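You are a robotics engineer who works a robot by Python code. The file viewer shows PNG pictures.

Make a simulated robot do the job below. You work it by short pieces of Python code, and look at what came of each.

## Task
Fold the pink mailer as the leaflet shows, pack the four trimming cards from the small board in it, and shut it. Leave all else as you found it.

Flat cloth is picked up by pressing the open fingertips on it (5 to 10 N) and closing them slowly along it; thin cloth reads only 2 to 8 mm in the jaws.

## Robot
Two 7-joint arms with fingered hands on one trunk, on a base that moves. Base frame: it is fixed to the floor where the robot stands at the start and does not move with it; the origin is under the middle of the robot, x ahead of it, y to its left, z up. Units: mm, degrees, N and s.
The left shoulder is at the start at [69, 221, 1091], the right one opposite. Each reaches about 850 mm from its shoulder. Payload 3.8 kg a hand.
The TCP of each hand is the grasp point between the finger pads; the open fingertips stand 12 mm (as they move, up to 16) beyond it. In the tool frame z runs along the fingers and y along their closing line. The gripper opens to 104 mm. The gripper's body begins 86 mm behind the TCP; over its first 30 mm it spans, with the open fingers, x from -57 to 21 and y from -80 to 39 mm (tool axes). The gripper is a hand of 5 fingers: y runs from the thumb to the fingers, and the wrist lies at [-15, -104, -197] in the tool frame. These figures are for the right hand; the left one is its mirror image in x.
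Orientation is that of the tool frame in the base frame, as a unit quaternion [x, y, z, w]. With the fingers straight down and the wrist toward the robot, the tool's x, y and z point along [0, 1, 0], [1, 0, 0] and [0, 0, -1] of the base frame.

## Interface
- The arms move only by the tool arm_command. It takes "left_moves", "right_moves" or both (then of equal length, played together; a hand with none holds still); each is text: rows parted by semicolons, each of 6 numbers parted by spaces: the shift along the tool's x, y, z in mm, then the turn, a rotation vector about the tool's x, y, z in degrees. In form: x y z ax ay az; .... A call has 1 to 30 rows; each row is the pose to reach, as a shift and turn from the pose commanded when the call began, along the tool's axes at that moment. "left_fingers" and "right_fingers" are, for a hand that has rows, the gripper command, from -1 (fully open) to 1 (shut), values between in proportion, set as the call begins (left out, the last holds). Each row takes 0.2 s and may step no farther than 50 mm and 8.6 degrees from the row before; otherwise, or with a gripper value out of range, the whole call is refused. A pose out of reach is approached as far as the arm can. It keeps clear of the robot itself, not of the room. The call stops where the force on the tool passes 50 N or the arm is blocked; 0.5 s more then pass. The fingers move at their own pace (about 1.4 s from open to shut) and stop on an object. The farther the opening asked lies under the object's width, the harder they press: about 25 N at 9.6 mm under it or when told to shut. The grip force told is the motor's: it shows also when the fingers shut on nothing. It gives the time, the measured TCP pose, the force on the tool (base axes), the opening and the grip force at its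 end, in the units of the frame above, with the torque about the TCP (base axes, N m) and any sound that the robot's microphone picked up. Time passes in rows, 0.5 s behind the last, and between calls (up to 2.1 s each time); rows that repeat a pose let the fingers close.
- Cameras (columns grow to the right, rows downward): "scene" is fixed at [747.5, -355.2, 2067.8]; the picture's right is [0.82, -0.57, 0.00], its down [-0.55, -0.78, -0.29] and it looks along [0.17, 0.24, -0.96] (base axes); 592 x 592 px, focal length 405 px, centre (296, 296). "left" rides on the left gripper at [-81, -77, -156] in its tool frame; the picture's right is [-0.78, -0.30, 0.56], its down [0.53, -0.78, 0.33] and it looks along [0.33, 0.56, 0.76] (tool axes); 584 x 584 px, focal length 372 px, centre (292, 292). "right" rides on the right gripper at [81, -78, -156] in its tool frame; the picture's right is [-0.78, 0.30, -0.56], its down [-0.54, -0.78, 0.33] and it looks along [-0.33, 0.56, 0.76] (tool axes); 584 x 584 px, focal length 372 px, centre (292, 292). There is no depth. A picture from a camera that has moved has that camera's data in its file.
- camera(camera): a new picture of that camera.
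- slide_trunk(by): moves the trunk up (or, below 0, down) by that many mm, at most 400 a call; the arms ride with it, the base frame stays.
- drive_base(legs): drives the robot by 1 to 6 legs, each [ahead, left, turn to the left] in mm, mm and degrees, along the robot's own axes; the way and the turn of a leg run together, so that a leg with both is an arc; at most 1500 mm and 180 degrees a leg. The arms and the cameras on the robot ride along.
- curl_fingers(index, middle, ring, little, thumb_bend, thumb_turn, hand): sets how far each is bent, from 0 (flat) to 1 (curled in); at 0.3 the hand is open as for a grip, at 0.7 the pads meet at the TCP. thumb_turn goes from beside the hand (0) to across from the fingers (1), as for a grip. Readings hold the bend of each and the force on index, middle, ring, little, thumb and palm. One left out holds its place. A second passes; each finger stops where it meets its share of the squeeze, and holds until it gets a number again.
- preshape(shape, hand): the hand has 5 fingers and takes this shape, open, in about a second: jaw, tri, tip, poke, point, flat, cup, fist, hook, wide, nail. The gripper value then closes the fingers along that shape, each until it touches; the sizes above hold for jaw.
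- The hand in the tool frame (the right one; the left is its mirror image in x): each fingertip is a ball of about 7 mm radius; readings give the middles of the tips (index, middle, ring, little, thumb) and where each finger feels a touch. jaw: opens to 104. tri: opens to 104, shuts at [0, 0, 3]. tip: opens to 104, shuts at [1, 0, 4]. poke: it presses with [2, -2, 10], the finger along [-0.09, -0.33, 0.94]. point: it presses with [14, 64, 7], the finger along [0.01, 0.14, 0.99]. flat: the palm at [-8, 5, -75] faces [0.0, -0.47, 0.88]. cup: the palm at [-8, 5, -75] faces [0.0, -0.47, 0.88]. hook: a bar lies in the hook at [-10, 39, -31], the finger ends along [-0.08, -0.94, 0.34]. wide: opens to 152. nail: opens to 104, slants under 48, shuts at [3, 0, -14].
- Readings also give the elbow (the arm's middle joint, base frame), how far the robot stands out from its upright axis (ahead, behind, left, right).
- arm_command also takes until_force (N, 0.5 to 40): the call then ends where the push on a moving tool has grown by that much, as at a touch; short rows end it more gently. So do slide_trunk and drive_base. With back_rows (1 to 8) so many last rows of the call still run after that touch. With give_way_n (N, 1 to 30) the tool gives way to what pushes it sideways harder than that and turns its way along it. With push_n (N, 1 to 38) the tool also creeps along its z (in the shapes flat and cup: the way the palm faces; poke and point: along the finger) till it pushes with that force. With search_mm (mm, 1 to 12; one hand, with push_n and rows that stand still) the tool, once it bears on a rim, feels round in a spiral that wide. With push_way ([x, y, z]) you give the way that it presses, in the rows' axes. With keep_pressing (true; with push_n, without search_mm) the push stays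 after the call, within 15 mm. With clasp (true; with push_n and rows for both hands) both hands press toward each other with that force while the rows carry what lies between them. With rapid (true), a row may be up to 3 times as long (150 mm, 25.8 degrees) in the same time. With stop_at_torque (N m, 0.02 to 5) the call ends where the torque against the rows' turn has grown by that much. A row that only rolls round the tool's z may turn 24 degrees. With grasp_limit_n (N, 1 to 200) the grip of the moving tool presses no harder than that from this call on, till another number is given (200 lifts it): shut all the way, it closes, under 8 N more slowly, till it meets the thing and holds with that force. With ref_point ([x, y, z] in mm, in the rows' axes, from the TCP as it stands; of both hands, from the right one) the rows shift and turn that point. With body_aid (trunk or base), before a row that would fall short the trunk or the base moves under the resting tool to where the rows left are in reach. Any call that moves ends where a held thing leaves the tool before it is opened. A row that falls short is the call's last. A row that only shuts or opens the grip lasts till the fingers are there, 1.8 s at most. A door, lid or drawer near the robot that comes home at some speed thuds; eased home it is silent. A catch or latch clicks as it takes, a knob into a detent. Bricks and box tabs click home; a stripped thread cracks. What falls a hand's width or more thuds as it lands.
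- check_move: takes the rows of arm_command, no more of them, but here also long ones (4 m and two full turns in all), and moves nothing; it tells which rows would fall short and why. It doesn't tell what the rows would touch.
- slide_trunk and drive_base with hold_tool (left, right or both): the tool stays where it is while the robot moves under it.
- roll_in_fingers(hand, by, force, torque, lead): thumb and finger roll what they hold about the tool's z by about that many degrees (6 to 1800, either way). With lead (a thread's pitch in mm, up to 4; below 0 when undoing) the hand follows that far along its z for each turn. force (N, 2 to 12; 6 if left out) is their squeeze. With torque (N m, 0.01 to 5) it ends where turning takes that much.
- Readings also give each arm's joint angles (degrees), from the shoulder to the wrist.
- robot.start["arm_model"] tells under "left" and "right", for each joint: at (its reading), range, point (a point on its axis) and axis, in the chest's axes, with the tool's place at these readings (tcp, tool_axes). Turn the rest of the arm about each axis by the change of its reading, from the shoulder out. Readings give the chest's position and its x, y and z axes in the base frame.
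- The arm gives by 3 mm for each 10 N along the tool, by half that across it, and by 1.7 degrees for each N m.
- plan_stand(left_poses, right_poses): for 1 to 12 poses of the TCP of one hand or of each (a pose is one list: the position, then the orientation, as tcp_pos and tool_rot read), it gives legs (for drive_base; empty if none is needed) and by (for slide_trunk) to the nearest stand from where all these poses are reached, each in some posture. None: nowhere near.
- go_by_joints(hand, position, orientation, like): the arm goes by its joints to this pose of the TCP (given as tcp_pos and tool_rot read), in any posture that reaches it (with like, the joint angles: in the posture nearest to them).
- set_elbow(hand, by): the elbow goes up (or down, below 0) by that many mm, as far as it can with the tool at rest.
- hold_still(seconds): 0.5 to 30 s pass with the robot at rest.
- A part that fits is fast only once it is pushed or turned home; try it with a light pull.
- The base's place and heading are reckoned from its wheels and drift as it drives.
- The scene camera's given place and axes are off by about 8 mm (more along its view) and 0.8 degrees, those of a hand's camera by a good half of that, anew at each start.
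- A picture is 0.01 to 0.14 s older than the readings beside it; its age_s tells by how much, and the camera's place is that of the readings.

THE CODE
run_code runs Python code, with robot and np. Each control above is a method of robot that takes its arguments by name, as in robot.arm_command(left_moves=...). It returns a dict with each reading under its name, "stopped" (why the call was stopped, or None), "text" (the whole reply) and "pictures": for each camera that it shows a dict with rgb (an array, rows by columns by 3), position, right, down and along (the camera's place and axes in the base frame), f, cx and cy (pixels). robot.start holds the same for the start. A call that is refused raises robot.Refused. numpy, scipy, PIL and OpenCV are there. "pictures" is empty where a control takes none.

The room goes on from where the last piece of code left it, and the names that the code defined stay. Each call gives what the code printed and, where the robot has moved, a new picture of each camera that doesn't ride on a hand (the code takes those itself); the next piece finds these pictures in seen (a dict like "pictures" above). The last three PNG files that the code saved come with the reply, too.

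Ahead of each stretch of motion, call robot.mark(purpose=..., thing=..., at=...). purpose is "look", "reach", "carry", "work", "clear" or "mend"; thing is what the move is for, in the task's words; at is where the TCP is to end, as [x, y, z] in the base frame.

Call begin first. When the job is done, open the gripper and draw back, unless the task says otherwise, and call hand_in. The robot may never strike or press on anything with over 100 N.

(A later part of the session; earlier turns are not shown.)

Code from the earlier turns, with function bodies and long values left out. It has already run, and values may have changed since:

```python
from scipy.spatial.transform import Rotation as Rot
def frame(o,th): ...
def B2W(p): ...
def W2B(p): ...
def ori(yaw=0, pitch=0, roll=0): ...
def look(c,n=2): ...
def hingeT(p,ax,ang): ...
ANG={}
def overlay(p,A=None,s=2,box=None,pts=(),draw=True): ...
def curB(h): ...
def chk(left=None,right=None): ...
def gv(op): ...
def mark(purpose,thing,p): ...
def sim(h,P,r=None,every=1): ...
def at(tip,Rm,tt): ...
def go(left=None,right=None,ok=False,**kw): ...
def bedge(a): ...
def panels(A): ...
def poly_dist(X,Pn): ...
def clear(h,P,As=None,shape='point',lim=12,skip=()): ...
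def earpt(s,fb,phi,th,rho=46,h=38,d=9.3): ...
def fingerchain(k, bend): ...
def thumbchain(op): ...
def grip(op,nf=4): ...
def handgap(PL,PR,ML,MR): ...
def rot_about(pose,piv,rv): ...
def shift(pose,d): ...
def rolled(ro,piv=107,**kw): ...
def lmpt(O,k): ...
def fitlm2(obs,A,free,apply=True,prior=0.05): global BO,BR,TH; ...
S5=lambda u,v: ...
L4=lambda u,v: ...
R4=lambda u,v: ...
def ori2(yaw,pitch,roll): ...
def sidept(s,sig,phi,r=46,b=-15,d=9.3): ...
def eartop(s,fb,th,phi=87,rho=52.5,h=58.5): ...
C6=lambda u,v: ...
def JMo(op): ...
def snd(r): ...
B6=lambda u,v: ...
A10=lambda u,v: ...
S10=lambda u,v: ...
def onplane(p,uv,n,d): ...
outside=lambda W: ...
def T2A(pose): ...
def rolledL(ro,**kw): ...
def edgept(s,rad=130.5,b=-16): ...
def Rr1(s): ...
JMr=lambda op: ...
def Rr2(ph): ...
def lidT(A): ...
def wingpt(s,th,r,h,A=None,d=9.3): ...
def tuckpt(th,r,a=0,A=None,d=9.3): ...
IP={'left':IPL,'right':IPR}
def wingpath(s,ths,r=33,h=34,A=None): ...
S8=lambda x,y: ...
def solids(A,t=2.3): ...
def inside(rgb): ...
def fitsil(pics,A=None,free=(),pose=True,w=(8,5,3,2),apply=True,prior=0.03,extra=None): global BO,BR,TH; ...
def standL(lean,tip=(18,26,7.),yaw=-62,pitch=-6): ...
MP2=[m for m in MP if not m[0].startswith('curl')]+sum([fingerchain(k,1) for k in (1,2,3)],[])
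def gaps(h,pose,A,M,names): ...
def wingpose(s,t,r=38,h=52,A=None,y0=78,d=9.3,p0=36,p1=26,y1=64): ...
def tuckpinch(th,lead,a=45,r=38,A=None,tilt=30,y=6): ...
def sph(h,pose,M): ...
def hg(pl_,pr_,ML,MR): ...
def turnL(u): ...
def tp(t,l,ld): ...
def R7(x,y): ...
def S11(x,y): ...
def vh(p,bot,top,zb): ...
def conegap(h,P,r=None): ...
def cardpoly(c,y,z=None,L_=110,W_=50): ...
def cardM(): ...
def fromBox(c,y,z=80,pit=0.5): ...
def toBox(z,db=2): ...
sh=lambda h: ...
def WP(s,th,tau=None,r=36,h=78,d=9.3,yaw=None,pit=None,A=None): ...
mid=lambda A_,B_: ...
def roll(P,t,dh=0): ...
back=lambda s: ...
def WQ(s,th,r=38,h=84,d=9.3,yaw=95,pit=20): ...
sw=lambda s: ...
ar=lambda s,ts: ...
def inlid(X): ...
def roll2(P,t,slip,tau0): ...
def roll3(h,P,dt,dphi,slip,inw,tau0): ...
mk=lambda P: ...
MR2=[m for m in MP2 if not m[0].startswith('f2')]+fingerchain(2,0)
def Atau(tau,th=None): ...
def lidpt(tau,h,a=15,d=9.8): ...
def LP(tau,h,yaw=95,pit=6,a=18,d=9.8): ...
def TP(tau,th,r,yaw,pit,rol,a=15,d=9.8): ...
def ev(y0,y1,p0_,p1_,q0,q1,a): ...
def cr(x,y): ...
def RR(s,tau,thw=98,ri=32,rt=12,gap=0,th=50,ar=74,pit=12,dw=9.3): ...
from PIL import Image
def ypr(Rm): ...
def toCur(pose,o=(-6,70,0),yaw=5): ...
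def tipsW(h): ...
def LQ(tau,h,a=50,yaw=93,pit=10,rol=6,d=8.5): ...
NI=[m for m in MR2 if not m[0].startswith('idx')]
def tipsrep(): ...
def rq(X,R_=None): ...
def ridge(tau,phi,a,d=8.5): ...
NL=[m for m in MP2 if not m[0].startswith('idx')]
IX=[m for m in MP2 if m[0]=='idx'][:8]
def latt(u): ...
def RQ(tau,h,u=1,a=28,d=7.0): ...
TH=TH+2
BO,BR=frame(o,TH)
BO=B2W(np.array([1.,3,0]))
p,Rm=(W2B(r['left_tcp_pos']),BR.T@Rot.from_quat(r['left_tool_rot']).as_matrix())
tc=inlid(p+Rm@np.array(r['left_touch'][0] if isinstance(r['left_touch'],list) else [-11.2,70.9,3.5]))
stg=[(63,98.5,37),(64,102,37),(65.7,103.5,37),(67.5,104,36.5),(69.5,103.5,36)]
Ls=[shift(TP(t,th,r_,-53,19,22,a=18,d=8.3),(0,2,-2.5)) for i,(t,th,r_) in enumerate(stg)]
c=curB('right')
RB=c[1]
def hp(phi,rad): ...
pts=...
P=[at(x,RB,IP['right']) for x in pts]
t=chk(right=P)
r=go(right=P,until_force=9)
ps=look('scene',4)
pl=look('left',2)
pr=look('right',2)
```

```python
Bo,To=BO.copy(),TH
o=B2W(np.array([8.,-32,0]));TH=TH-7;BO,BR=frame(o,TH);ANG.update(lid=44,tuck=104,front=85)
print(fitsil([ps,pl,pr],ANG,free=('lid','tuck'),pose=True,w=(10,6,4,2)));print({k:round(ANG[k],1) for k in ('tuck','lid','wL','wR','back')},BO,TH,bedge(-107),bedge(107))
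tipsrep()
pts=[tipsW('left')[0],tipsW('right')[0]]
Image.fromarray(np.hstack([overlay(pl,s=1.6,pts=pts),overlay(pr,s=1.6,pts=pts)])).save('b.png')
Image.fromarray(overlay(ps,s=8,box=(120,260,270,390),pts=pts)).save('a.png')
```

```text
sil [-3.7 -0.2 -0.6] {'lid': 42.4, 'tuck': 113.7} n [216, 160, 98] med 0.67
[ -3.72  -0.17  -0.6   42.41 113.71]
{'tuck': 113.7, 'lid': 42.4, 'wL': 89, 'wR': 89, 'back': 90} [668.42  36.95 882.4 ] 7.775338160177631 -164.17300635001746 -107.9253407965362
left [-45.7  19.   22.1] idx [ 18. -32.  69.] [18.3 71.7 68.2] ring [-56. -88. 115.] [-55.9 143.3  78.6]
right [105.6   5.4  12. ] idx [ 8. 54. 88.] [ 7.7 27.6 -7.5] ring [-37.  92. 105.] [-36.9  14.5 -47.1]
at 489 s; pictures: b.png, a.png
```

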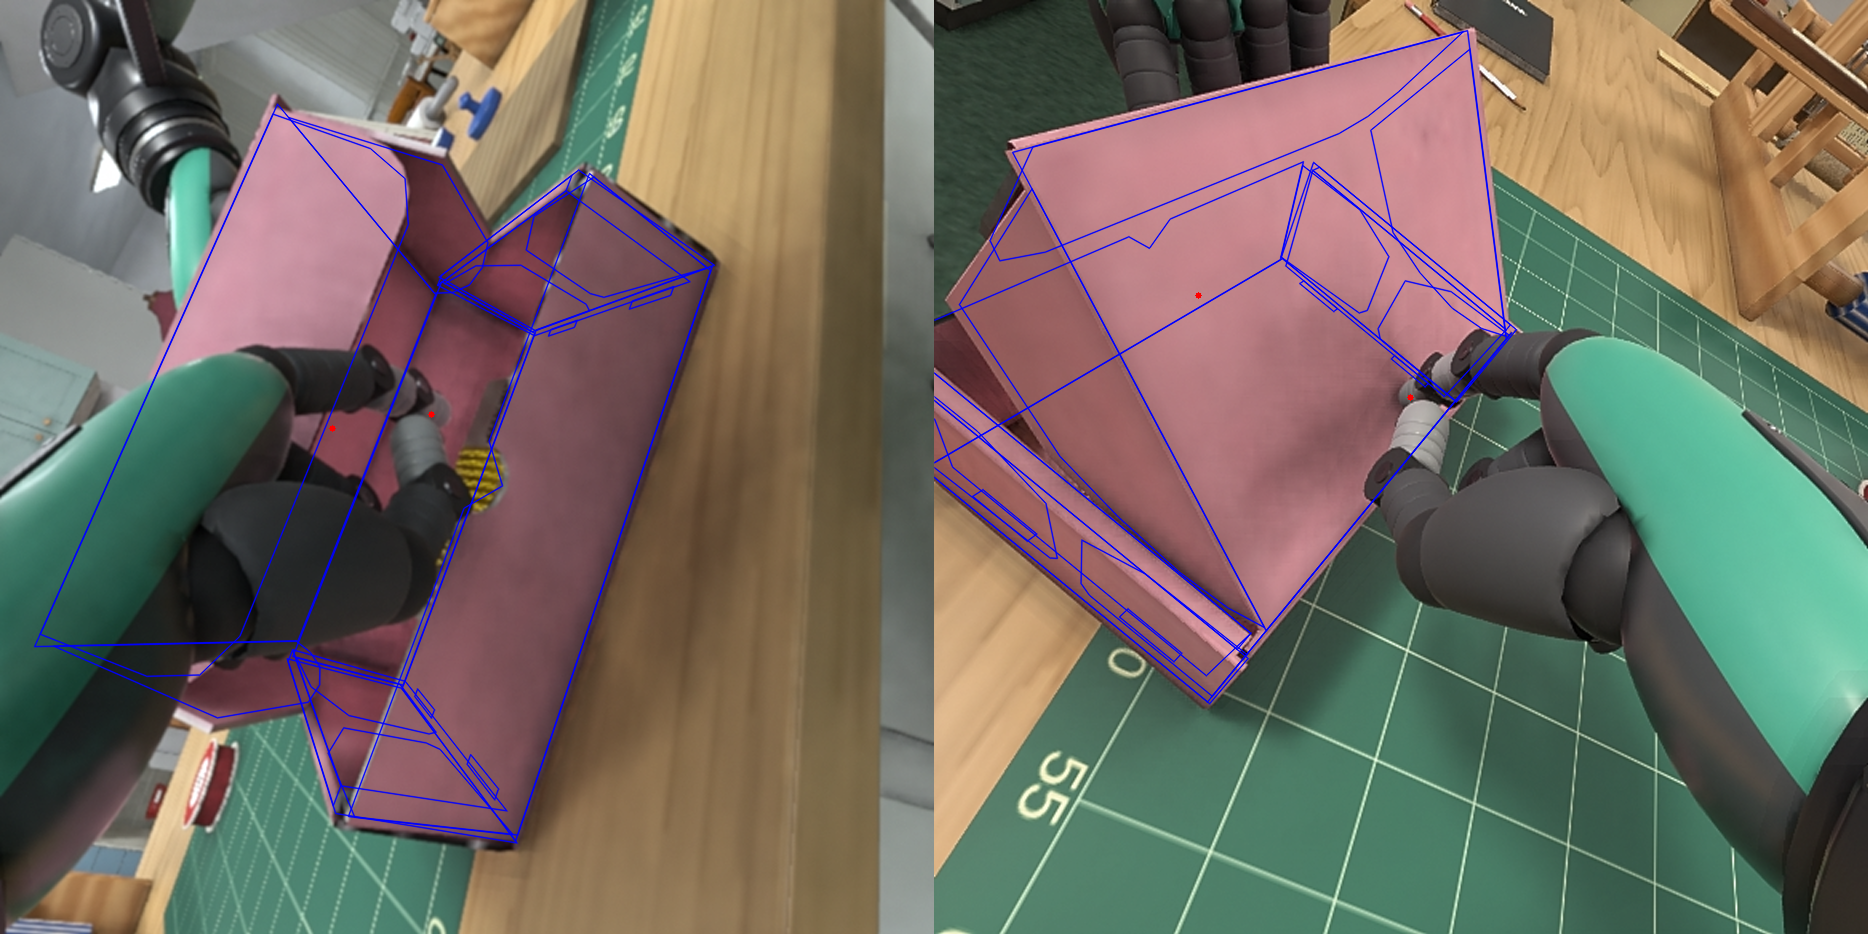

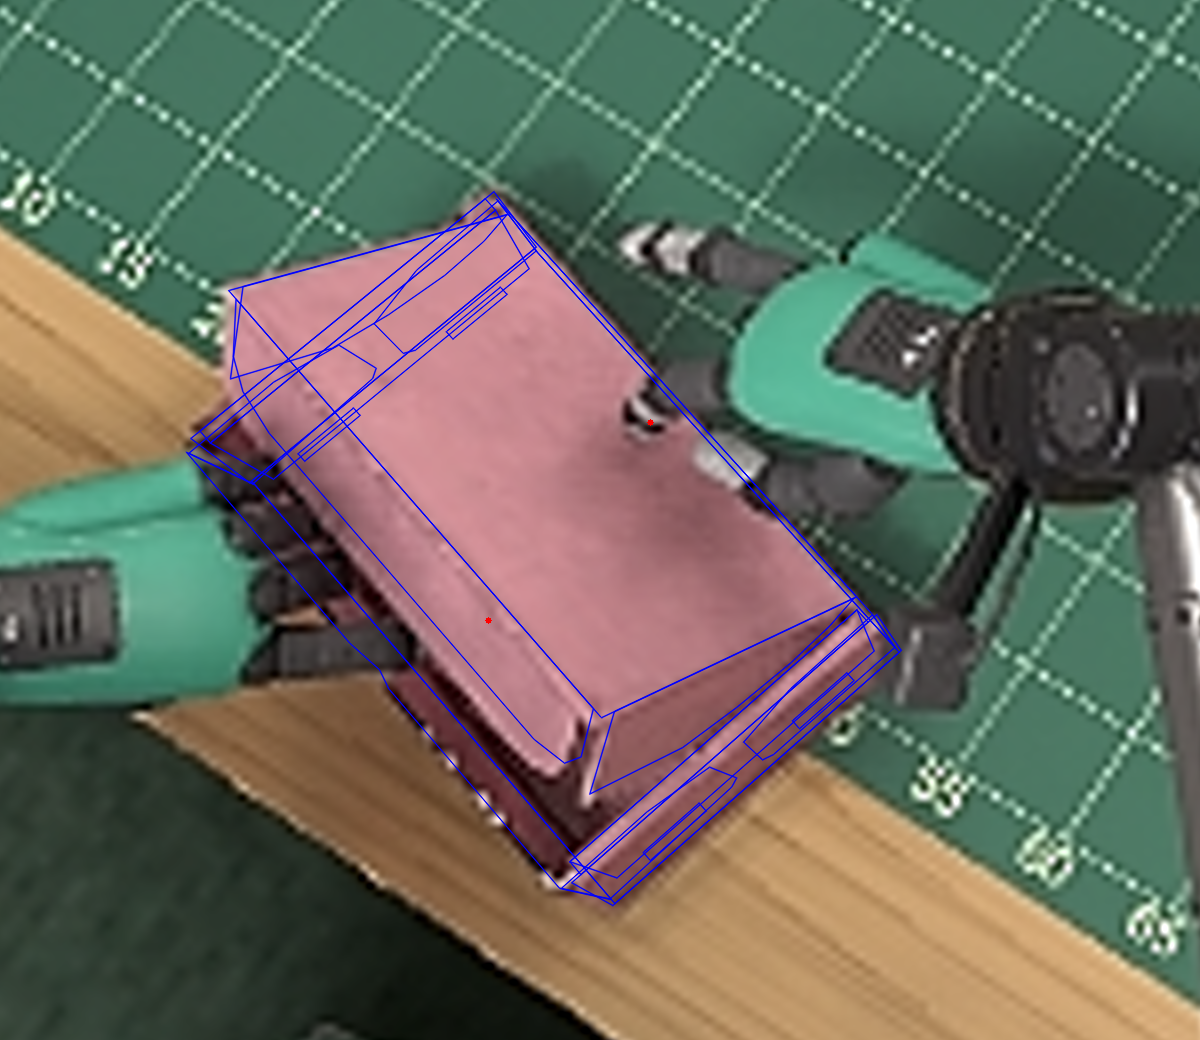

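```python
def measB(h): return (W2B(r[h+'_tcp_pos']),BR.T@Rot.from_quat(r[h+'_tool_rot']).as_matrix())
pL,RLm=measB('left')
def intuck(X,A=None):
    A=A or ANG;T=lidT(A)@hingeT([0,259,0],[1,0,0],A['tuck']);q=np.linalg.inv(T)@np.r_[X,1];return np.array([q[0],q[1]-259,-q[2]]).round(1)
ANG.update(tuck=110)
for t in ([33.7,24.2,-38.6],[48.3,14.5,-39.5]):
    X=pL+RLm@np.array(t);print('touch',X.round(1),inlid(X),intuck(X))
n=tuckpt(110,30,0,ANG,0)-tuckpt(110,30,0,ANG,1);print('push dir in tool',(RLm.T@n).round(2))
for nm,c_,rr in MP2:
    if nm[:2] in ('id','f1','f2','f3','th') and c_[2]>-60:
        cl=c_*[-1,1,1];X=pL+RLm@cl;print(nm,cl.round(),round(rr,1),X.round(),intuck(X))
print(r['left_wrist_force']@BR if not isinstance(r['left_wrist_force'],list) else np.array(r['left_wrist_force'])@BR, sh('left'),sh('right'))
```

```text
touch [-40.6 -48.2 108.5] [-40.6 111.7  54.1] [-40.6  56.9   1.7]
touch [-57.8 -46.6 111.3] [-57.8 112.7  51. ] [-57.8  53.7   1.6]
push dir in tool [0.35 0.43 0.83]
idx [-12.  40. -57.] 11.0 [  4. -73. 114.] [ 3.8 63.9 26.1]
idx [-12.  45. -52.] 10.7 [  7. -68. 111.] [ 7.5 63.9 19.9]
idx [-12.  50. -47.] 10.3 [ 11. -62. 108.] [11.1 63.9 13.7]
idx [-13.  55. -42.] 10.0 [ 15. -57. 105.] [14.7 63.9  7.4]
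idx [-14.  58. -35.] 9.3 [ 17. -52.  99.] [16.6 66.7  0.4]
idx [-14.  60. -27.] 8.7 [ 18. -47.  93.] [18.4 69.4 -6.7]
idx [-14.  63. -20.] 8.0 [ 20. -42.  88.] [ 20.2  72.2 -13.8]
idx [-15.  64. -11.] 7.5 [ 21. -36.  80.] [ 21.   76.5 -21.8]
idxT [-15.  66.  -2.] 7 [ 22. -31.  73.] [ 21.8  80.7 -29.9]
th [-17. -26. -56.] 14.3 [ -37. -119.   90.] [-36.7 106.7  56. ]
th [-18. -24. -49.] 13.7 [ -35. -115.   84.] [-35.2 109.6  49.3]
th [-18. -22. -42.] 13.0 [ -34. -110.   78.] [-33.7 112.6  42.6]
th [-18. -15. -37.] 12.2 [ -29. -103.   76.] [-29.4 111.4  35.5]
th [-18.  -8. -32.] 11.5 [-25. -97.  74.] [-25.  110.1  28.4]
th [-18.  -2. -27.] 10.8 [-21. -90.  71.] [-20.7 108.9  21.3]
th [-18.   5. -22.] 10.0 [-16. -83.  69.] [-16.4 107.6  14.2]
th [-18.  14. -24.] 9.3 [-10. -78.  74.] [-10.2 101.2  12. ]
th [-18.  23. -26.] 8.7 [ -4. -73.  79.] [-4.  94.7  9.8]
thT [-18.  32. -28.] 8 [  2. -68.  83.] [ 2.2 88.3  7.5]
f1 [ 10.  22. -56.] 11.2 [-24. -71. 115.] [-23.6  62.1  25.2]
f1 [ 10.  22. -48.] 10.8 [-24. -68. 107.] [-24.5  67.   18.9]
f1 [ 10.  21. -40.] 10.4 [-25. -65. 100.] [-25.4  71.9  12.6]
f1 [ 10.  20. -32.] 10.0 [-26. -62.  93.] [-26.3  76.9   6.3]
f1 [ 10.  12. -33.] 9.3 [-31. -67.  91.] [-31.5  80.9  10.5]
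f1 [ 10.   5. -34.] 8.7 [-37. -73.  90.] [-36.6  84.9  14.6]
f1 [ 10.  -3. -35.] 8.0 [-42. -78.  88.] [-41.7  88.9  18.8]
f1 [ 10.  -6. -44.] 7.5 [-43. -84.  95.] [-43.4  85.7  27.6]
f1T [ 10.  -9. -53.] 7 [-45. -91. 102.] [-45.   82.5  36.3]
f2 [ 27.  22. -58.] 11.2 [-36. -63. 123.] [-36.1  51.   20.9]
f2 [ 27.  22. -50.] 10.8 [-37. -59. 115.] [-36.7  56.1  14.9]
f2 [ 26.  21. -42.] 10.4 [-37. -56. 108.] [-37.3  61.1   8.8]
f2 [ 26.  20. -34.] 10.0 [-38. -53. 101.] [-37.9  66.2   2.7]
f2 [ 25.  12. -36.] 9.3 [-43. -59.  99.] [-42.6  70.5   7.3]
f2 [ 25.   5. -37.] 8.7 [-47. -65.  97.] [-47.2  74.8  11.8]
f2 [ 24.  -3. -38.] 8.0 [-52. -71.  96.] [-51.9  79.   16.4]
f2 [ 24.  -6. -47.] 7.5 [-54. -78. 103.] [-53.5  75.8  25.2]
f2T [ 24.  -9. -56.] 7 [-55. -84. 109.] [-55.1  72.6  34. ]
f3 [ 43.  22. -58.] 10.8 [-48. -54. 128.] [-48.   42.5  16. ]
f3 [ 42.  21. -51.] 10.4 [-48. -52. 121.] [-48.3  47.5  10.4]
f3 [ 41.  20. -43.] 10.0 [-49. -49. 114.] [-48.6  52.6   4.8]
f3 [ 40.  12. -45.] 9.3 [-53. -56. 112.] [-52.7  56.8  10.2]
f3 [ 38.   5. -47.] 8.7 [-57. -62. 111.] [-56.8  61.1  15.6]
f3 [ 37.  -3. -49.] 8.0 [-61. -69. 110.] [-60.9  65.4  21. ]
f3 [ 37.  -6. -58.] 7.5 [-63. -76. 117.] [-62.5  62.2  29.8]
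[-1.26 -2.55  0.2 ] [ -61. -484.  373.] [ 329. -275.  373.]
at 489 s; pictures: none, as the robot has not moved
```

```python
MS=[]
for nm,c_,rr in MP2:
    c_=c_.copy()
    if nm[:2] in ('f2','f3') and c_[2]>-62 and c_[1]>8: c_[1]-=4;c_[2]-=2;rr=min(rr,9.5)
    if nm=='idxT': c_=np.array([14,62.5,0.]);rr=6.2
    elif nm=='idx' and c_[2]>-25: c_[1]=62.3
    MS.append((nm,c_,rr))
MS.append(('nail',np.array([10.5,66.5,5.]),1.5))
TS=np.array([m[1] for m in MS])*[-1,1,1];RS=np.array([m[2] for m in MS])
def tgap(pose,A,name='tuck'):
    X=pose[0]+TS@pose[1].T;d=poly_dist(X,panels(A)[name])-RS-1.5;k=d.argmin();return d[k],MS[k][0],intuck(X[k],A)
print('now',tgap((pL,RLm),ANG))
def shoe(tau,th,att,z,a=17,pen=1.5):
    A=Atau(tau,th);Rm=ori(*att)
    for b in np.arange(-100,-10,0.25):
        q=at((a,b,z),Rm,IP['left'])
        if tgap(q,A)[0]<-pen: return q
seq=[(42.5,110,(-43,16,16),68),(42.5,110,(-39,12,11),68),(42.5,109,(-35,8,6),69),(42.5,108,(-32,5,2),70),(42.5,108,(-31,3,0),71),
     (46,107,(-31,3,0),71),(50,106.5,(-31,3,0),71),(54,106,(-31,3,0),71),(58,106,(-31,3,0),71),(62,106,(-31,4,1),71),(66,105,(-31,5,2),71),(70,104,(-31,6,3),71)]
SL=[shoe(*s) for s in seq]
for s,q in zip(seq,SL):
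    A=Atau(s[0],s[1]);g=tgap(q,A);print(s[:2],'tip',(q[0]+q[1]@IP['left']).round(1),'contact',g[1],g[2],'edge',tuckpt(s[1],58,0,A,1.5)[1:].round(),'front',[round(tgap(q,A,'front')[0]),tgap(q,A,'front')[1]],'lid',round(tgap(q,A,'lid')[0]),'wL',round(tgap(q,A,'wL')[0]))
sim('left',SL,every=2)
cR=curB('right');print('right cmd',inlid(cR[0]+cR[1]@IP['right']),'left cmd',(curB('left')[0]+curB('left')[1]@IP['left']).round(1))
```

```text
now (np.float64(-2.7691728337727355), 'f3', array([-51.2,  53.9,   8.2]))
(42.5, 110) tip [ 17.  -38.2  68. ] contact f3 [-53.1  57.2   9.3] edge [-49. 107.] front [7, 'th'] lid 28 wL 36
(42.5, 110) tip [ 17.  -41.3  68. ] contact idx [15.2 66.7  3.3] edge [-49. 107.] front [13, 'th'] lid 26 wL 37
(42.5, 109) tip [ 17.  -46.8  69. ] contact idx [15.  65.8  5. ] edge [-49. 108.] front [19, 'idxT'] lid 26 wL 39
(42.5, 108) tip [ 17.  -50.8  70. ] contact idx [14.4 65.2  5.8] edge [-50. 108.] front [16, 'idxT'] lid 27 wL 40
(42.5, 108) tip [ 17.  -52.8  71. ] contact idx [14.1 64.3  6.8] edge [-50. 108.] front [14, 'idxT'] lid 26 wL 40
(46, 107) tip [ 17.  -57.8  71. ] contact idx [16.1 64.   6.1] edge [-54. 101.] front [10, 'idxT'] lid 24 wL 43
(50, 106.5) tip [ 17. -62.  71.] contact idx [17.7 62.6  6.6] edge [-57.  93.] front [6, 'idxT'] lid 22 wL 45
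(54, 106) tip [ 17.  -63.8  71. ] contact idx [18.2 62.4  5.9] edge [-59.  85.] front [5, 'idxT'] lid 20 wL 44
(58, 106) tip [ 17.  -63.8  71. ] contact idx [18.2 53.2  7.4] edge [-60.  76.] front [5, 'idxT'] lid 16 wL 42
(62, 106) tip [ 17.  -66.5  71. ] contact nail [17.1 58.5  1.3] edge [-61.  67.] front [3, 'idxT'] lid 18 wL 44
(66, 105) tip [ 17.  -66.2  71. ] contact nail [17.  49.5  1.4] edge [-62.  58.] front [4, 'idxT'] lid 13 wL 45
(70, 104) tip [ 17.  -66.2  71. ] contact nail [17.  40.5  1.4] edge [-62.  49.] front [4, 'idxT'] lid 8 wL 45
1 [-34. -74.  54.] 0.0 [ 20.  45. -48. 130.  37. -47. -11.] elbow [-270. -498.  167.] d 319
3 [-29. -90.  62.] 0.0 [ 24.  41. -47. 131.  41. -63.  -1.] elbow [-265. -473.  162.] d 315
5 [-26. -99.  68.] 0.0 [ 27.  38. -47. 130.  44. -71.   4.] elbow [-262. -458.  161.] d 318
7 [ -26. -108.   68.] 0.0 [ 26.  40. -46. 132.  44. -71.   5.] elbow [-264. -466.  162.] d 309
9 [ -26. -110.   68.] 0.0 [ 25.  40. -46. 132.  44. -71.   5.] elbow [-265. -468.  163.] d 308
11 [ -26. -112.   66.] 0.0 [ 23.  42. -46. 134.  41. -68.   5.] elbow [-266. -479.  163.] d 299
12 [ -26. -112.   65.] 0.0 [ 22.  42. -46. 135.  39. -67.   5.] elbow [-266. -484.  163.] d 296
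right cmd [ 7.4 28.7 -1.2] left cmd [ 18.  -31.1  70.6]
at 489 s; pictures: none, as the robot has not moved
```

```python
RB=cR[1]
SR=[at(lidpt(42.4,h,a,d),RB,IP['right']) for h,d,a in ((30,3,8),(35,4.4,9),(41,5,10),(47,5.2,11),(53,5.2,12))]
t=chk(left=SL,right=SR+[SR[-1]]*7);assert 'every row' in t
mark('mend','tuck flap of the pink mailer',SL[4][0])
r=go(left=SL[:5],right=SR,until_force=8)
ps=look('scene',4);pl=look('left',2);pr=look('right',2)
ANG.update(lid=42.5,tuck=107);tipsrep()
Image.fromarray(np.hstack([overlay(pl,s=1.6),overlay(pr,s=1.6)])).save('b.png')
Image.fromarray(overlay(ps,s=8,box=(120,260,270,390))).save('a.png')
```

```text
check: every row is in reach
left fingertips at the last pose, as now bent (base frame): [[604.0, 10.0, 953.0], [544.0, 59.0, 1004.0], [547.0, 74.0, 1010.0], [551.0, 85.0, 1015.0], [571.0, 19.0, 976.0]]
right fingertips at the last pose, as now bent (base frame): [[708.0, 32.0, 987.0], [768.0, -22.0, 1032.0], [739.0, 82.0, 1004.0], [795.0, -14.0, 1035.0], [721.0, 0.0, 1012.0]]
t 491.2 stopped: None
  > left joints allow a turn about the tool's z of: [200.0, -100.0]
  > right joints allow a turn about the tool's z of: [220.0, -130.0]
  > left_touch: [[-8.9, 53.1, -52.4], -, -, [49.4, 20.4, -54.0], -]
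  > right_touch: [[17.0, 67.8, 5.3], -, -, -, -]
 left: tcp [-26.1 -99.4  68.2] ypr [-31.4   3.3   0. ] F [ 0.3 -2.8  0.1] open 0.0 ff [1.8, 0.1, 0.0, 0.4, 0.1, 0.0] elbow [-259. -460.  157.] q [ 26.  39. -47. 130.  44. -71.   4.]
 right: tcp [68.1 68.  98.3] ypr [105.6   5.   12. ] F [0.5 3.2 1.3] open 26.8 ff [3.3, 0.0, 0.1, 0.0, 0.0, 0.1] elbow [433. -36. 239.] q [ 47.  49. -44.  94. 100. -78. -44.]
left [-31.4   3.3   0. ] idx [ 18. -54.  71.] [18.1 87.8 83.2] ring [-54. -98. 130.] [-54.2 161.6  76. ]
right [105.6   5.   12. ] idx [ 12.  40. 106.] [ 11.5  50.4 -10. ] ring [-34.  78. 123.] [-33.6  36.9 -49.2]
at 491 s; pictures: scene, b.png, a.png
```

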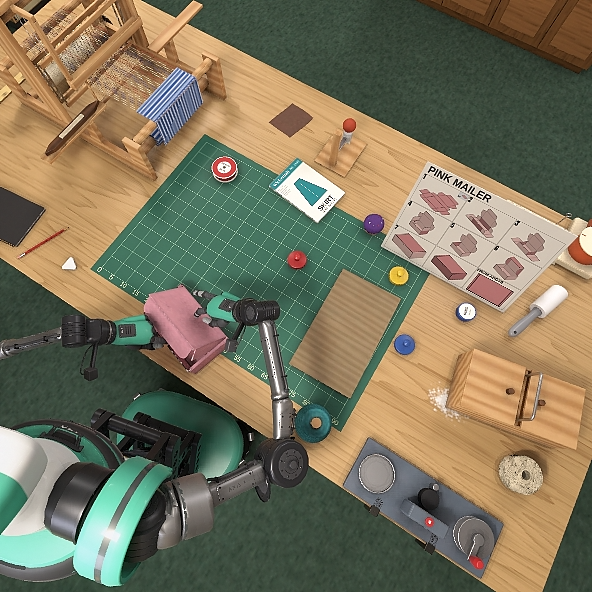

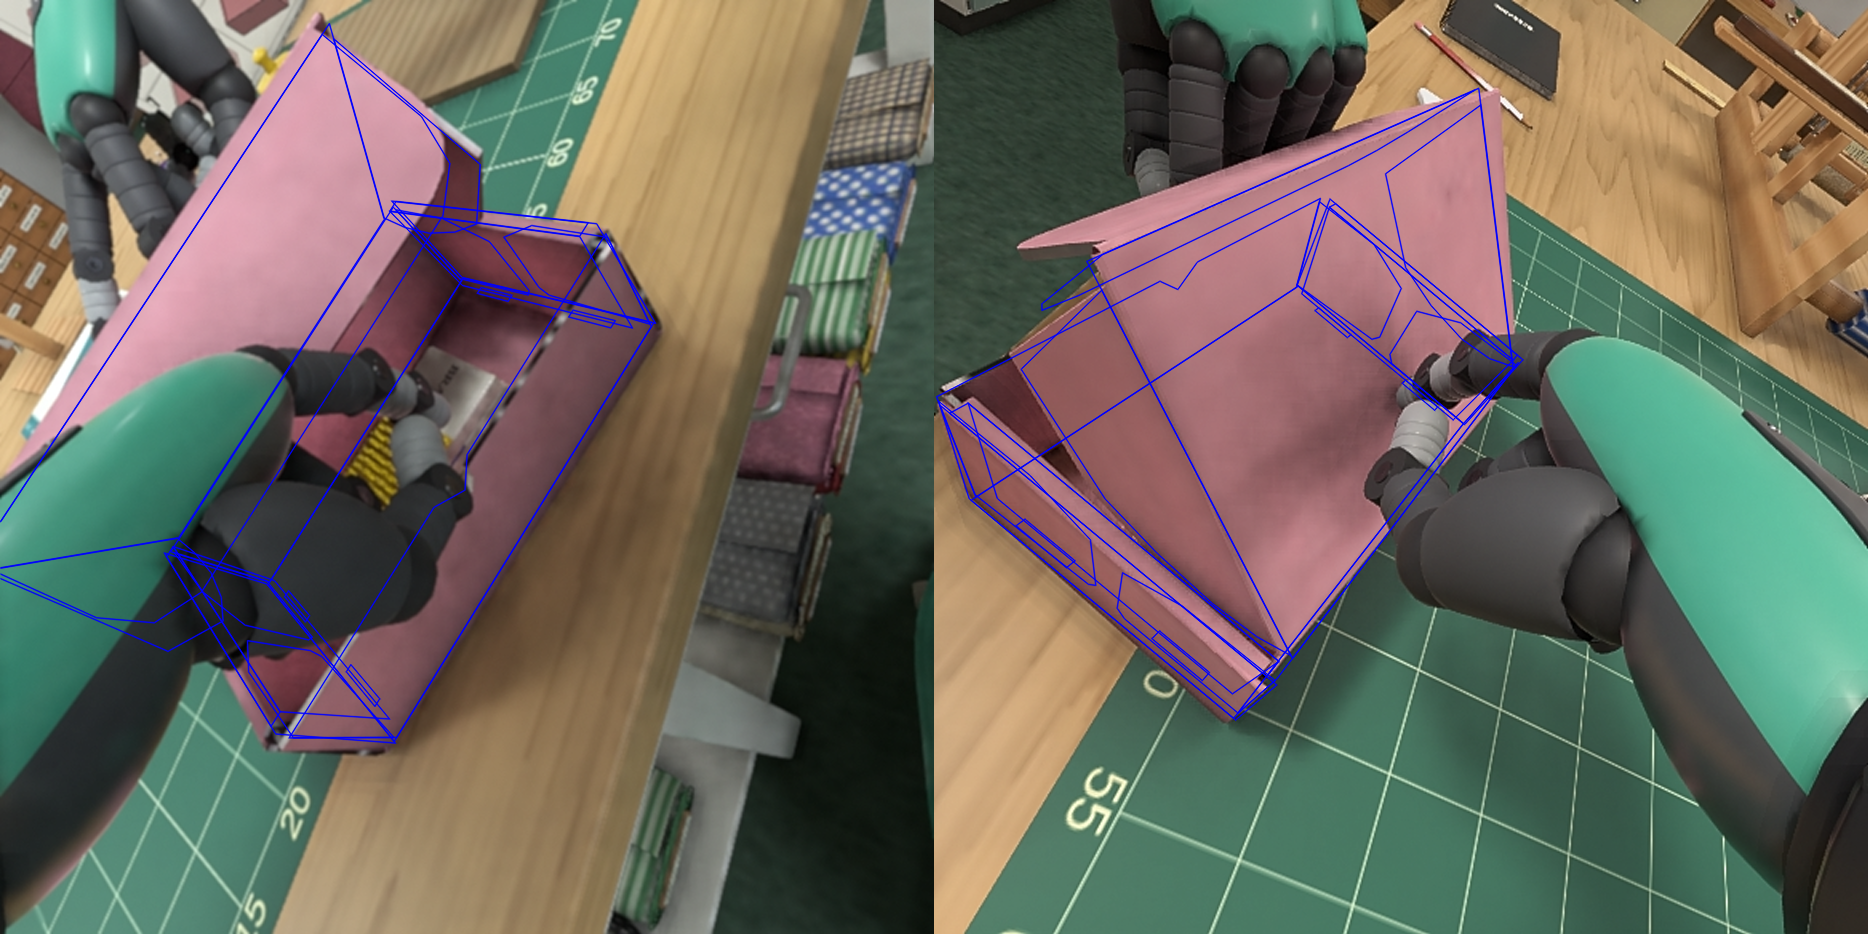

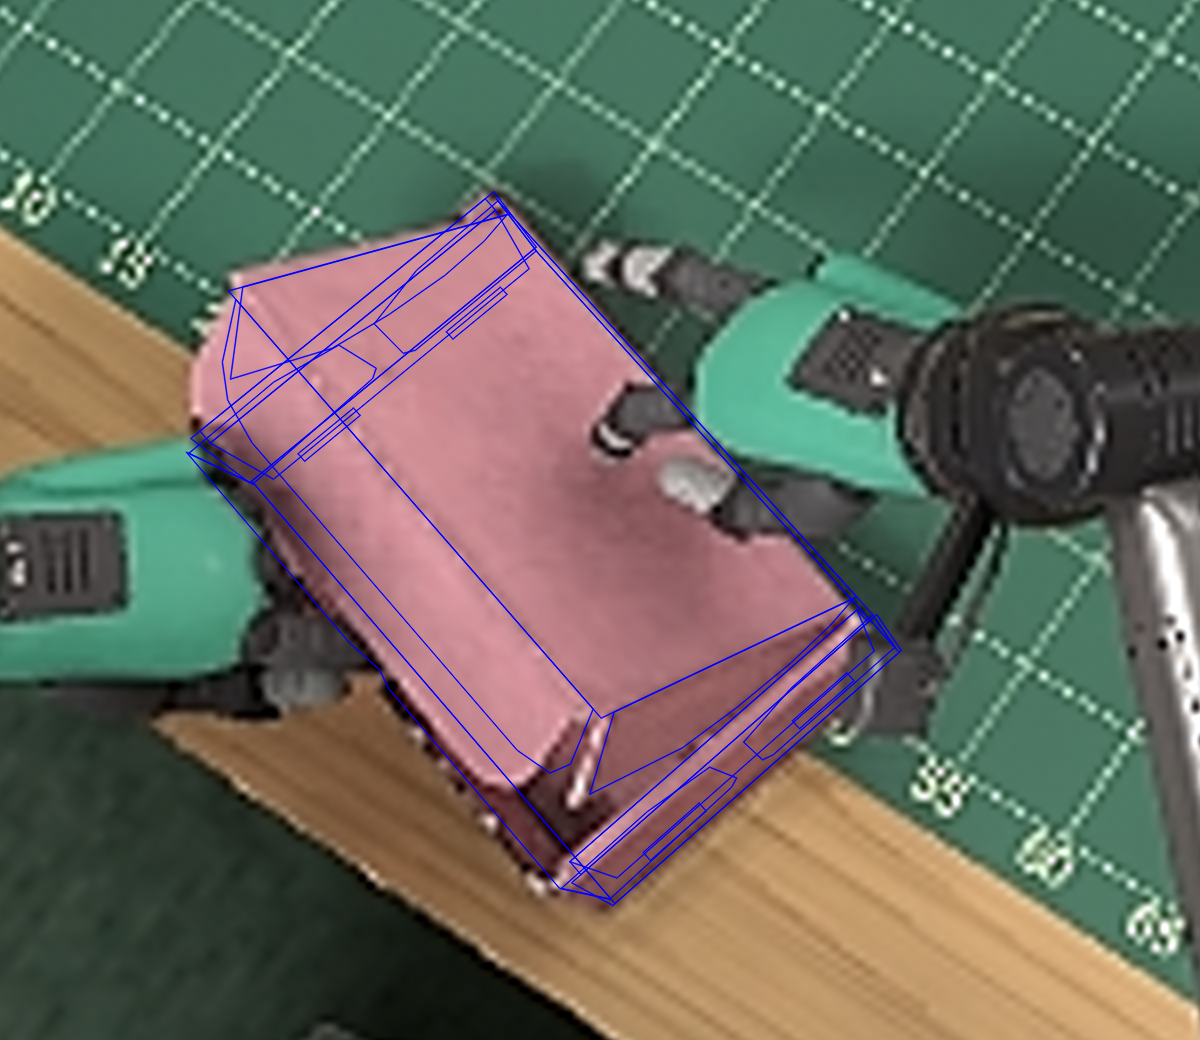

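```python
ANG.update(lid=41.5,tuck=90);TH=TH-1.5;BO,BR=frame(BO,TH)
print(fitsil([ps,pl,pr],ANG,free=('lid','tuck'),pose=True,w=(6,4,2)));print({k:round(ANG[k],1) for k in ('tuck','lid','wL','wR','back')},BO,TH,bedge(-107),bedge(107))
tipsrep()
pL,RLm=measB('left')
for t in ([-8.9,53.1,-52.4],[49.4,20.4,-54.0]):
    X=pL+RLm@np.array(t);print('touch',X.round(1),intuck(X))
pR,RRm=measB('right');print('right touch',inlid(pR+RRm@np.array([17,67.8,5.3])),r['right_fingertips'])
Image.fromarray(np.hstack([overlay(pl,s=1.6),overlay(pr,s=1.6)])).save('b.png')
Image.fromarray(overlay(ps,s=8,box=(120,260,270,390))).save('a.png')
NR=[m for m in MR2 if not m[0].startswith('idx')]
for yaw,pit,rol in ((35,-18,0),(45,-18,0),(50,-14,0),(30,-22,0),(40,-20,-10),(40,-20,10)):
    q=at((18,74,54),ori(yaw,pit,rol),IP['right'])
    o=[]
    for t in (57,62,70):
        T=np.array([m[1] for m in NR]);rr=np.array([m[2] for m in NR]);X=q[0]+T@q[1].T;d=poly_dist(X,panels(Atau(t))['lid'])-rr-1.5;k=d.argmin();o.append((round(d[k]),NR[k][0],X[k].round().tolist()))
    print(yaw,pit,rol,o);sim('right',[q])
```

```text
sil [-2.  -1.5  0. ] {'lid': 40.8, 'tuck': 95.7} n [239, 163, 107] med 0.78
[-1.96 -1.49  0.02 40.85 95.67]
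{'tuck': 95.7, 'lid': 40.8, 'wL': 89, 'wR': 89, 'back': 90} [666.73  38.74 882.4 ] 6.292323093101653 -167.21282464143303 -105.00152280245324
left [-30.    3.3   0. ] idx [ 21. -52.  71.] [21.5 84.  84.2] ring [-50. -98. 130.] [-49.7 159.3  80.5]
right [107.1   5.   12. ] idx [ 12.  42. 106.] [12.4 49.5 -9.9] ring [-34.  79. 123.] [-33.7  37.9 -48.6]
touch [ 11.1 -59.7 123.6] [11.1 55.7  5.1]
touch [-55.8 -59.  123.3] [-55.8  55.3   4.4]
right touch [ 8.8 51.6 -1.5] [[11.7, 62.4, -0.3], [-10.2, -7.1, -56.8], [-33.2, 96.9, -23.7], [-37.2, -10.3, -66.6], [17.6, 31.1, -26.6]]
35 -18 0 [(-5, 'th', [42.0, 33.0, 93.0]), (-1, 'th', [42.0, 33.0, 93.0]), (5, 'th', [42.0, 33.0, 93.0])]
1 [64. 34. 73.] 0.0 [ 41.  41. -46. 117.  44. -96.  48.] elbow [411. -38. 202.] d 374
45 -18 0 [(-2, 'th', [49.0, 38.0, 93.0]), (1, 'th', [49.0, 38.0, 93.0]), (7, 'th', [49.0, 38.0, 93.0])]
1 [70. 42. 73.] 0.0 [ 42.  44. -47. 116.  48. -92.  37.] elbow [421. -34. 213.] d 379
50 -14 0 [(-4, 'th', [54.0, 39.0, 89.0]), (-1, 'th', [54.0, 39.0, 89.0]), (4, 'th', [54.0, 39.0, 89.0])]
1 [74. 46. 69.] 0.0 [ 39.  46. -45. 118.  47. -86.  31.] elbow [438. -42. 210.] d 369
30 -22 0 [(-2, 'th', [37.0, 33.0, 96.0]), (2, 'th', [37.0, 33.0, 96.0]), (8, 'th', [37.0, 33.0, 96.0])]
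1 [59. 31. 77.] 0.0 [  44.   39.  -48.  114.   46. -100.   53.] elbow [396. -30. 207.] d 388
40 -20 -10 [(-4, 'th', [42.0, 33.0, 93.0]), (0, 'th', [42.0, 33.0, 93.0]), (6, 'th', [42.0, 33.0, 93.0])]
1 [66. 39. 78.] 0.0 [  47.   38.  -53.  115.   41. -102.   40.] elbow [387. -25. 212.] d 386
40 -20 10 [(0, 'th', [48.0, 39.0, 95.0]), (4, 'th', [48.0, 39.0, 95.0]), (9, 'th', [48.0, 39.0, 95.0])]
1 [67. 37. 73.] 0.0 [ 40.  46. -44. 115.  55. -87.  44.] elbow [435. -39. 213.] d 384
at 491 s; pictures: b.png, a.png
```

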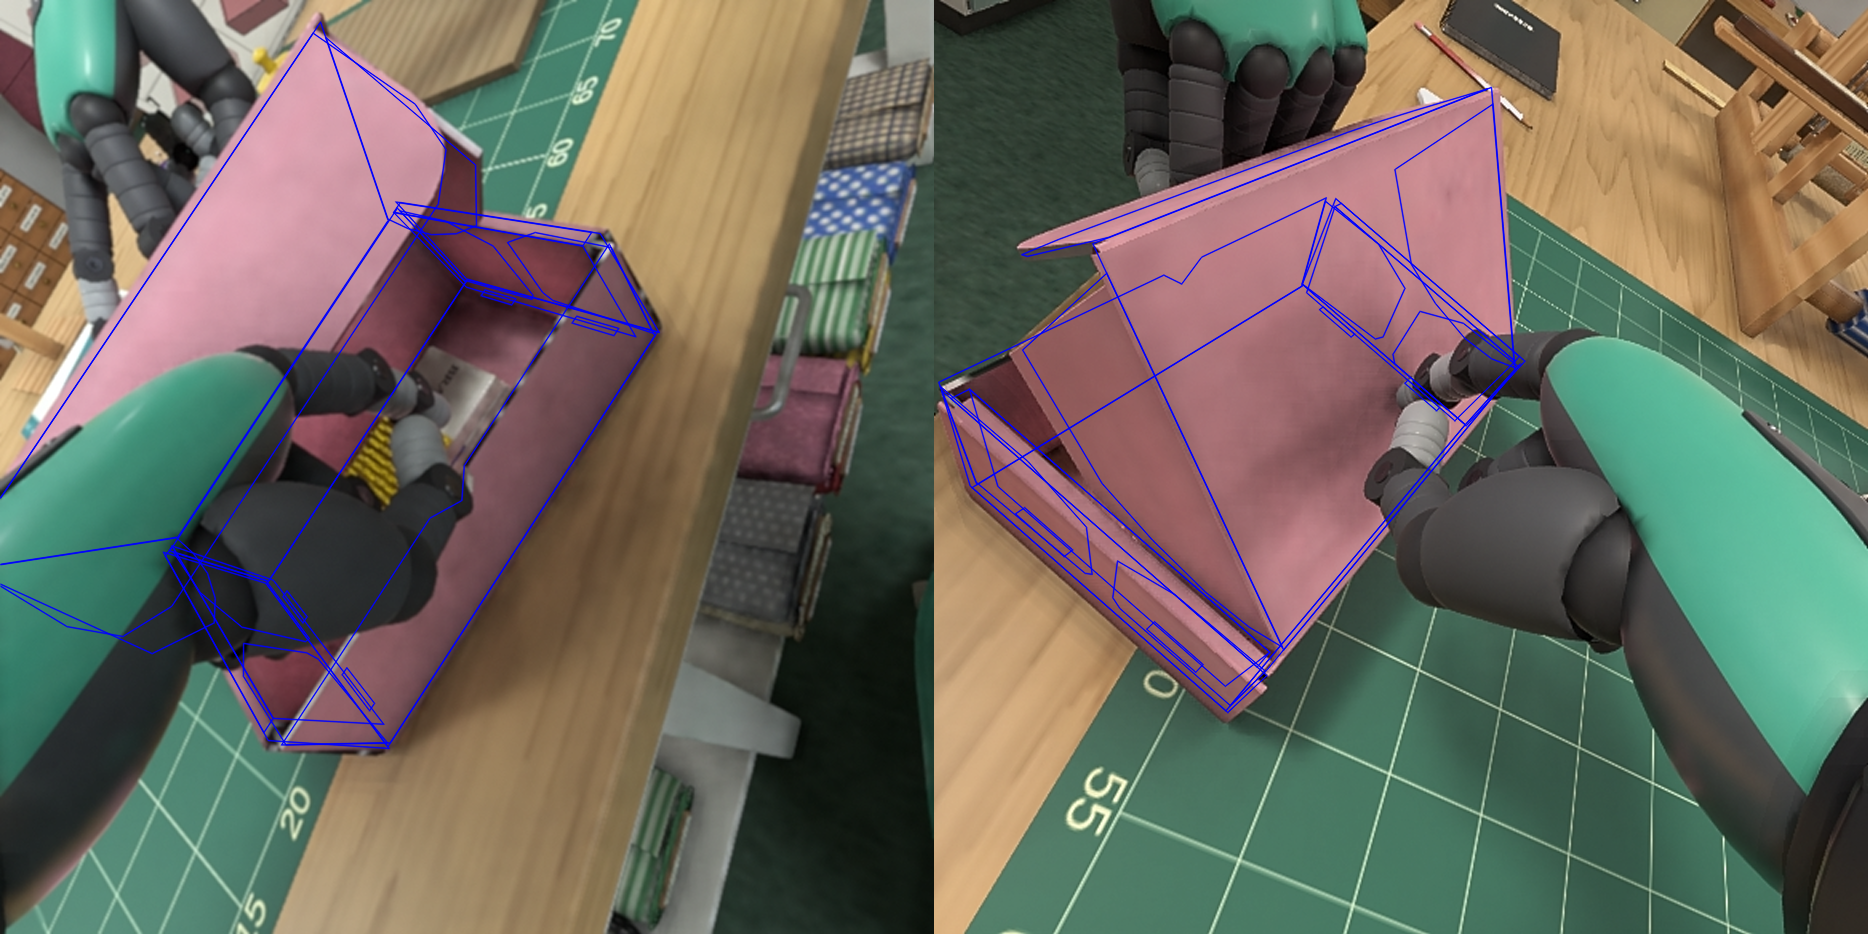

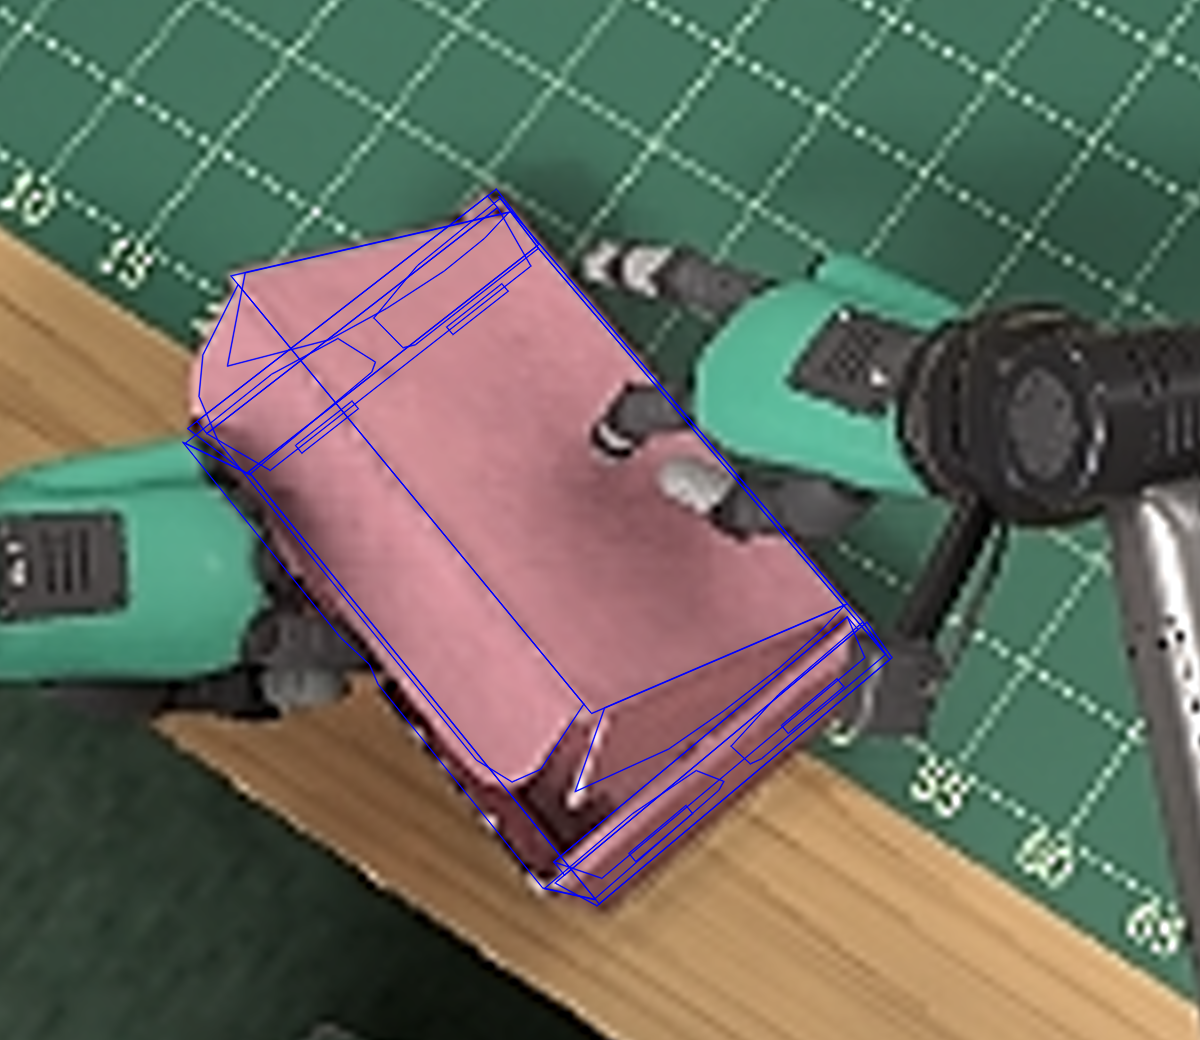

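```python
ANG.update(lid=40.8,tuck=92)
T0=40.8
W1=[rq(lidpt(T0,62,13,6.0),ori(106,5,11)),rq(lidpt(T0,80,14,6.6),ori(103,5,9)),rq(lidpt(T0,99,15,6.8),ori(100,4,7)),rq(lidpt(T0,116,16,6.8),ori(97,4,5)),rq(lidpt(T0,129,17,6.6),ori(95,4,3)),rq(ridge(T0,35,17,6.2),ori(93,4,2)),rq(ridge(T0+0.7,62,17,6.0),ori(92,4,2))]
print([(p+Rm@IP['right']).round(1).tolist() for p,Rm in W1]);print(lidpt(T0,129.5,0,0))
print([gaps('right',w,ANG,NI,('lid',)) for w in W1[::2]]);handgap([curB('left')]*2,W1[-2:],MP2,MR2)
t=chk(right=W1);assert 'every row' in t
mark('mend','lid of the pink mailer',W1[-1][0])
r=go(right=W1,until_force=7)
ps=look('scene',4);pl=look('left',2);pr=look('right',2)
print(r['left_finger forces']);tipsrep()
pts=[tipsW('right')[0]]
Image.fromarray(overlay(ps,s=8,box=(120,260,270,390),pts=pts)).save('a.png')
Image.fromarray(np.hstack([overlay(pl,s=1.6,pts=pts),overlay(pr,s=1.6)])).save('b.png')
```

```text
[[13.0, 31.0, 113.4], [14.0, 19.7, 127.4], [15.0, 7.5, 141.9], [16.0, -3.6, 154.8], [17.0, -12.3, 164.5], [17.0, -16.1, 166.5], [17.0, -20.2, 165.3]]
[  0.   -17.62 160.53]
[{'lid': (19, 'th', 130)}, {'lid': (15, 'th', 160)}, {'lid': (12, 'th', 182)}, {'lid': (12, 'th', 183)}]
hands: ['palm-idxT 51', 'idx-idxT 48']
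check: every row is in reach
right fingertips at the last pose, as now bent (base frame): [[651.0, 20.0, 1048.0], [686.0, -48.0, 1099.0], [692.0, 60.0, 1073.0], [713.0, -48.0, 1107.0], [651.0, -13.0, 1073.0]]
t 495.8 stopped: None
  > right joints allow a turn about the tool's z of: [150.0, -180.0]
  > left_touch: [[-8.8, 51.4, -55.4], -, [32.0, 30.7, -57.3], -, -]
  > right_touch: [[13.6, 67.7, 4.5], -, -, -, -]
 right: tcp [ 79.1  -2.  162.9] ypr [91.3  4.1  1.9] F [0.  5.6 2. ] open 27.3 ff [4.5, 0.0, 0.0, 0.0, 0.0, 0.0] elbow [511. -45. 283.] q [ 43.  66. -40. 129.  85. -63.  -9.]
[4.5, 0.0, 0.5, 0.3, 0.0, 0.1]
left [-30.1   3.4   0.1] idx [ 21. -53.  70.] [20.8 84.  85.8] ring [-50. -99. 128.] [-49.5 158.1  82.8]
right [91.3  4.1  1.9] idx [ 17. -13. 168.] [ 17.4 132.1  -8.2] ring [-17.  30. 192.] [-16.7 122.7 -56.7]
at 496 s; pictures: scene, a.png, b.png
```

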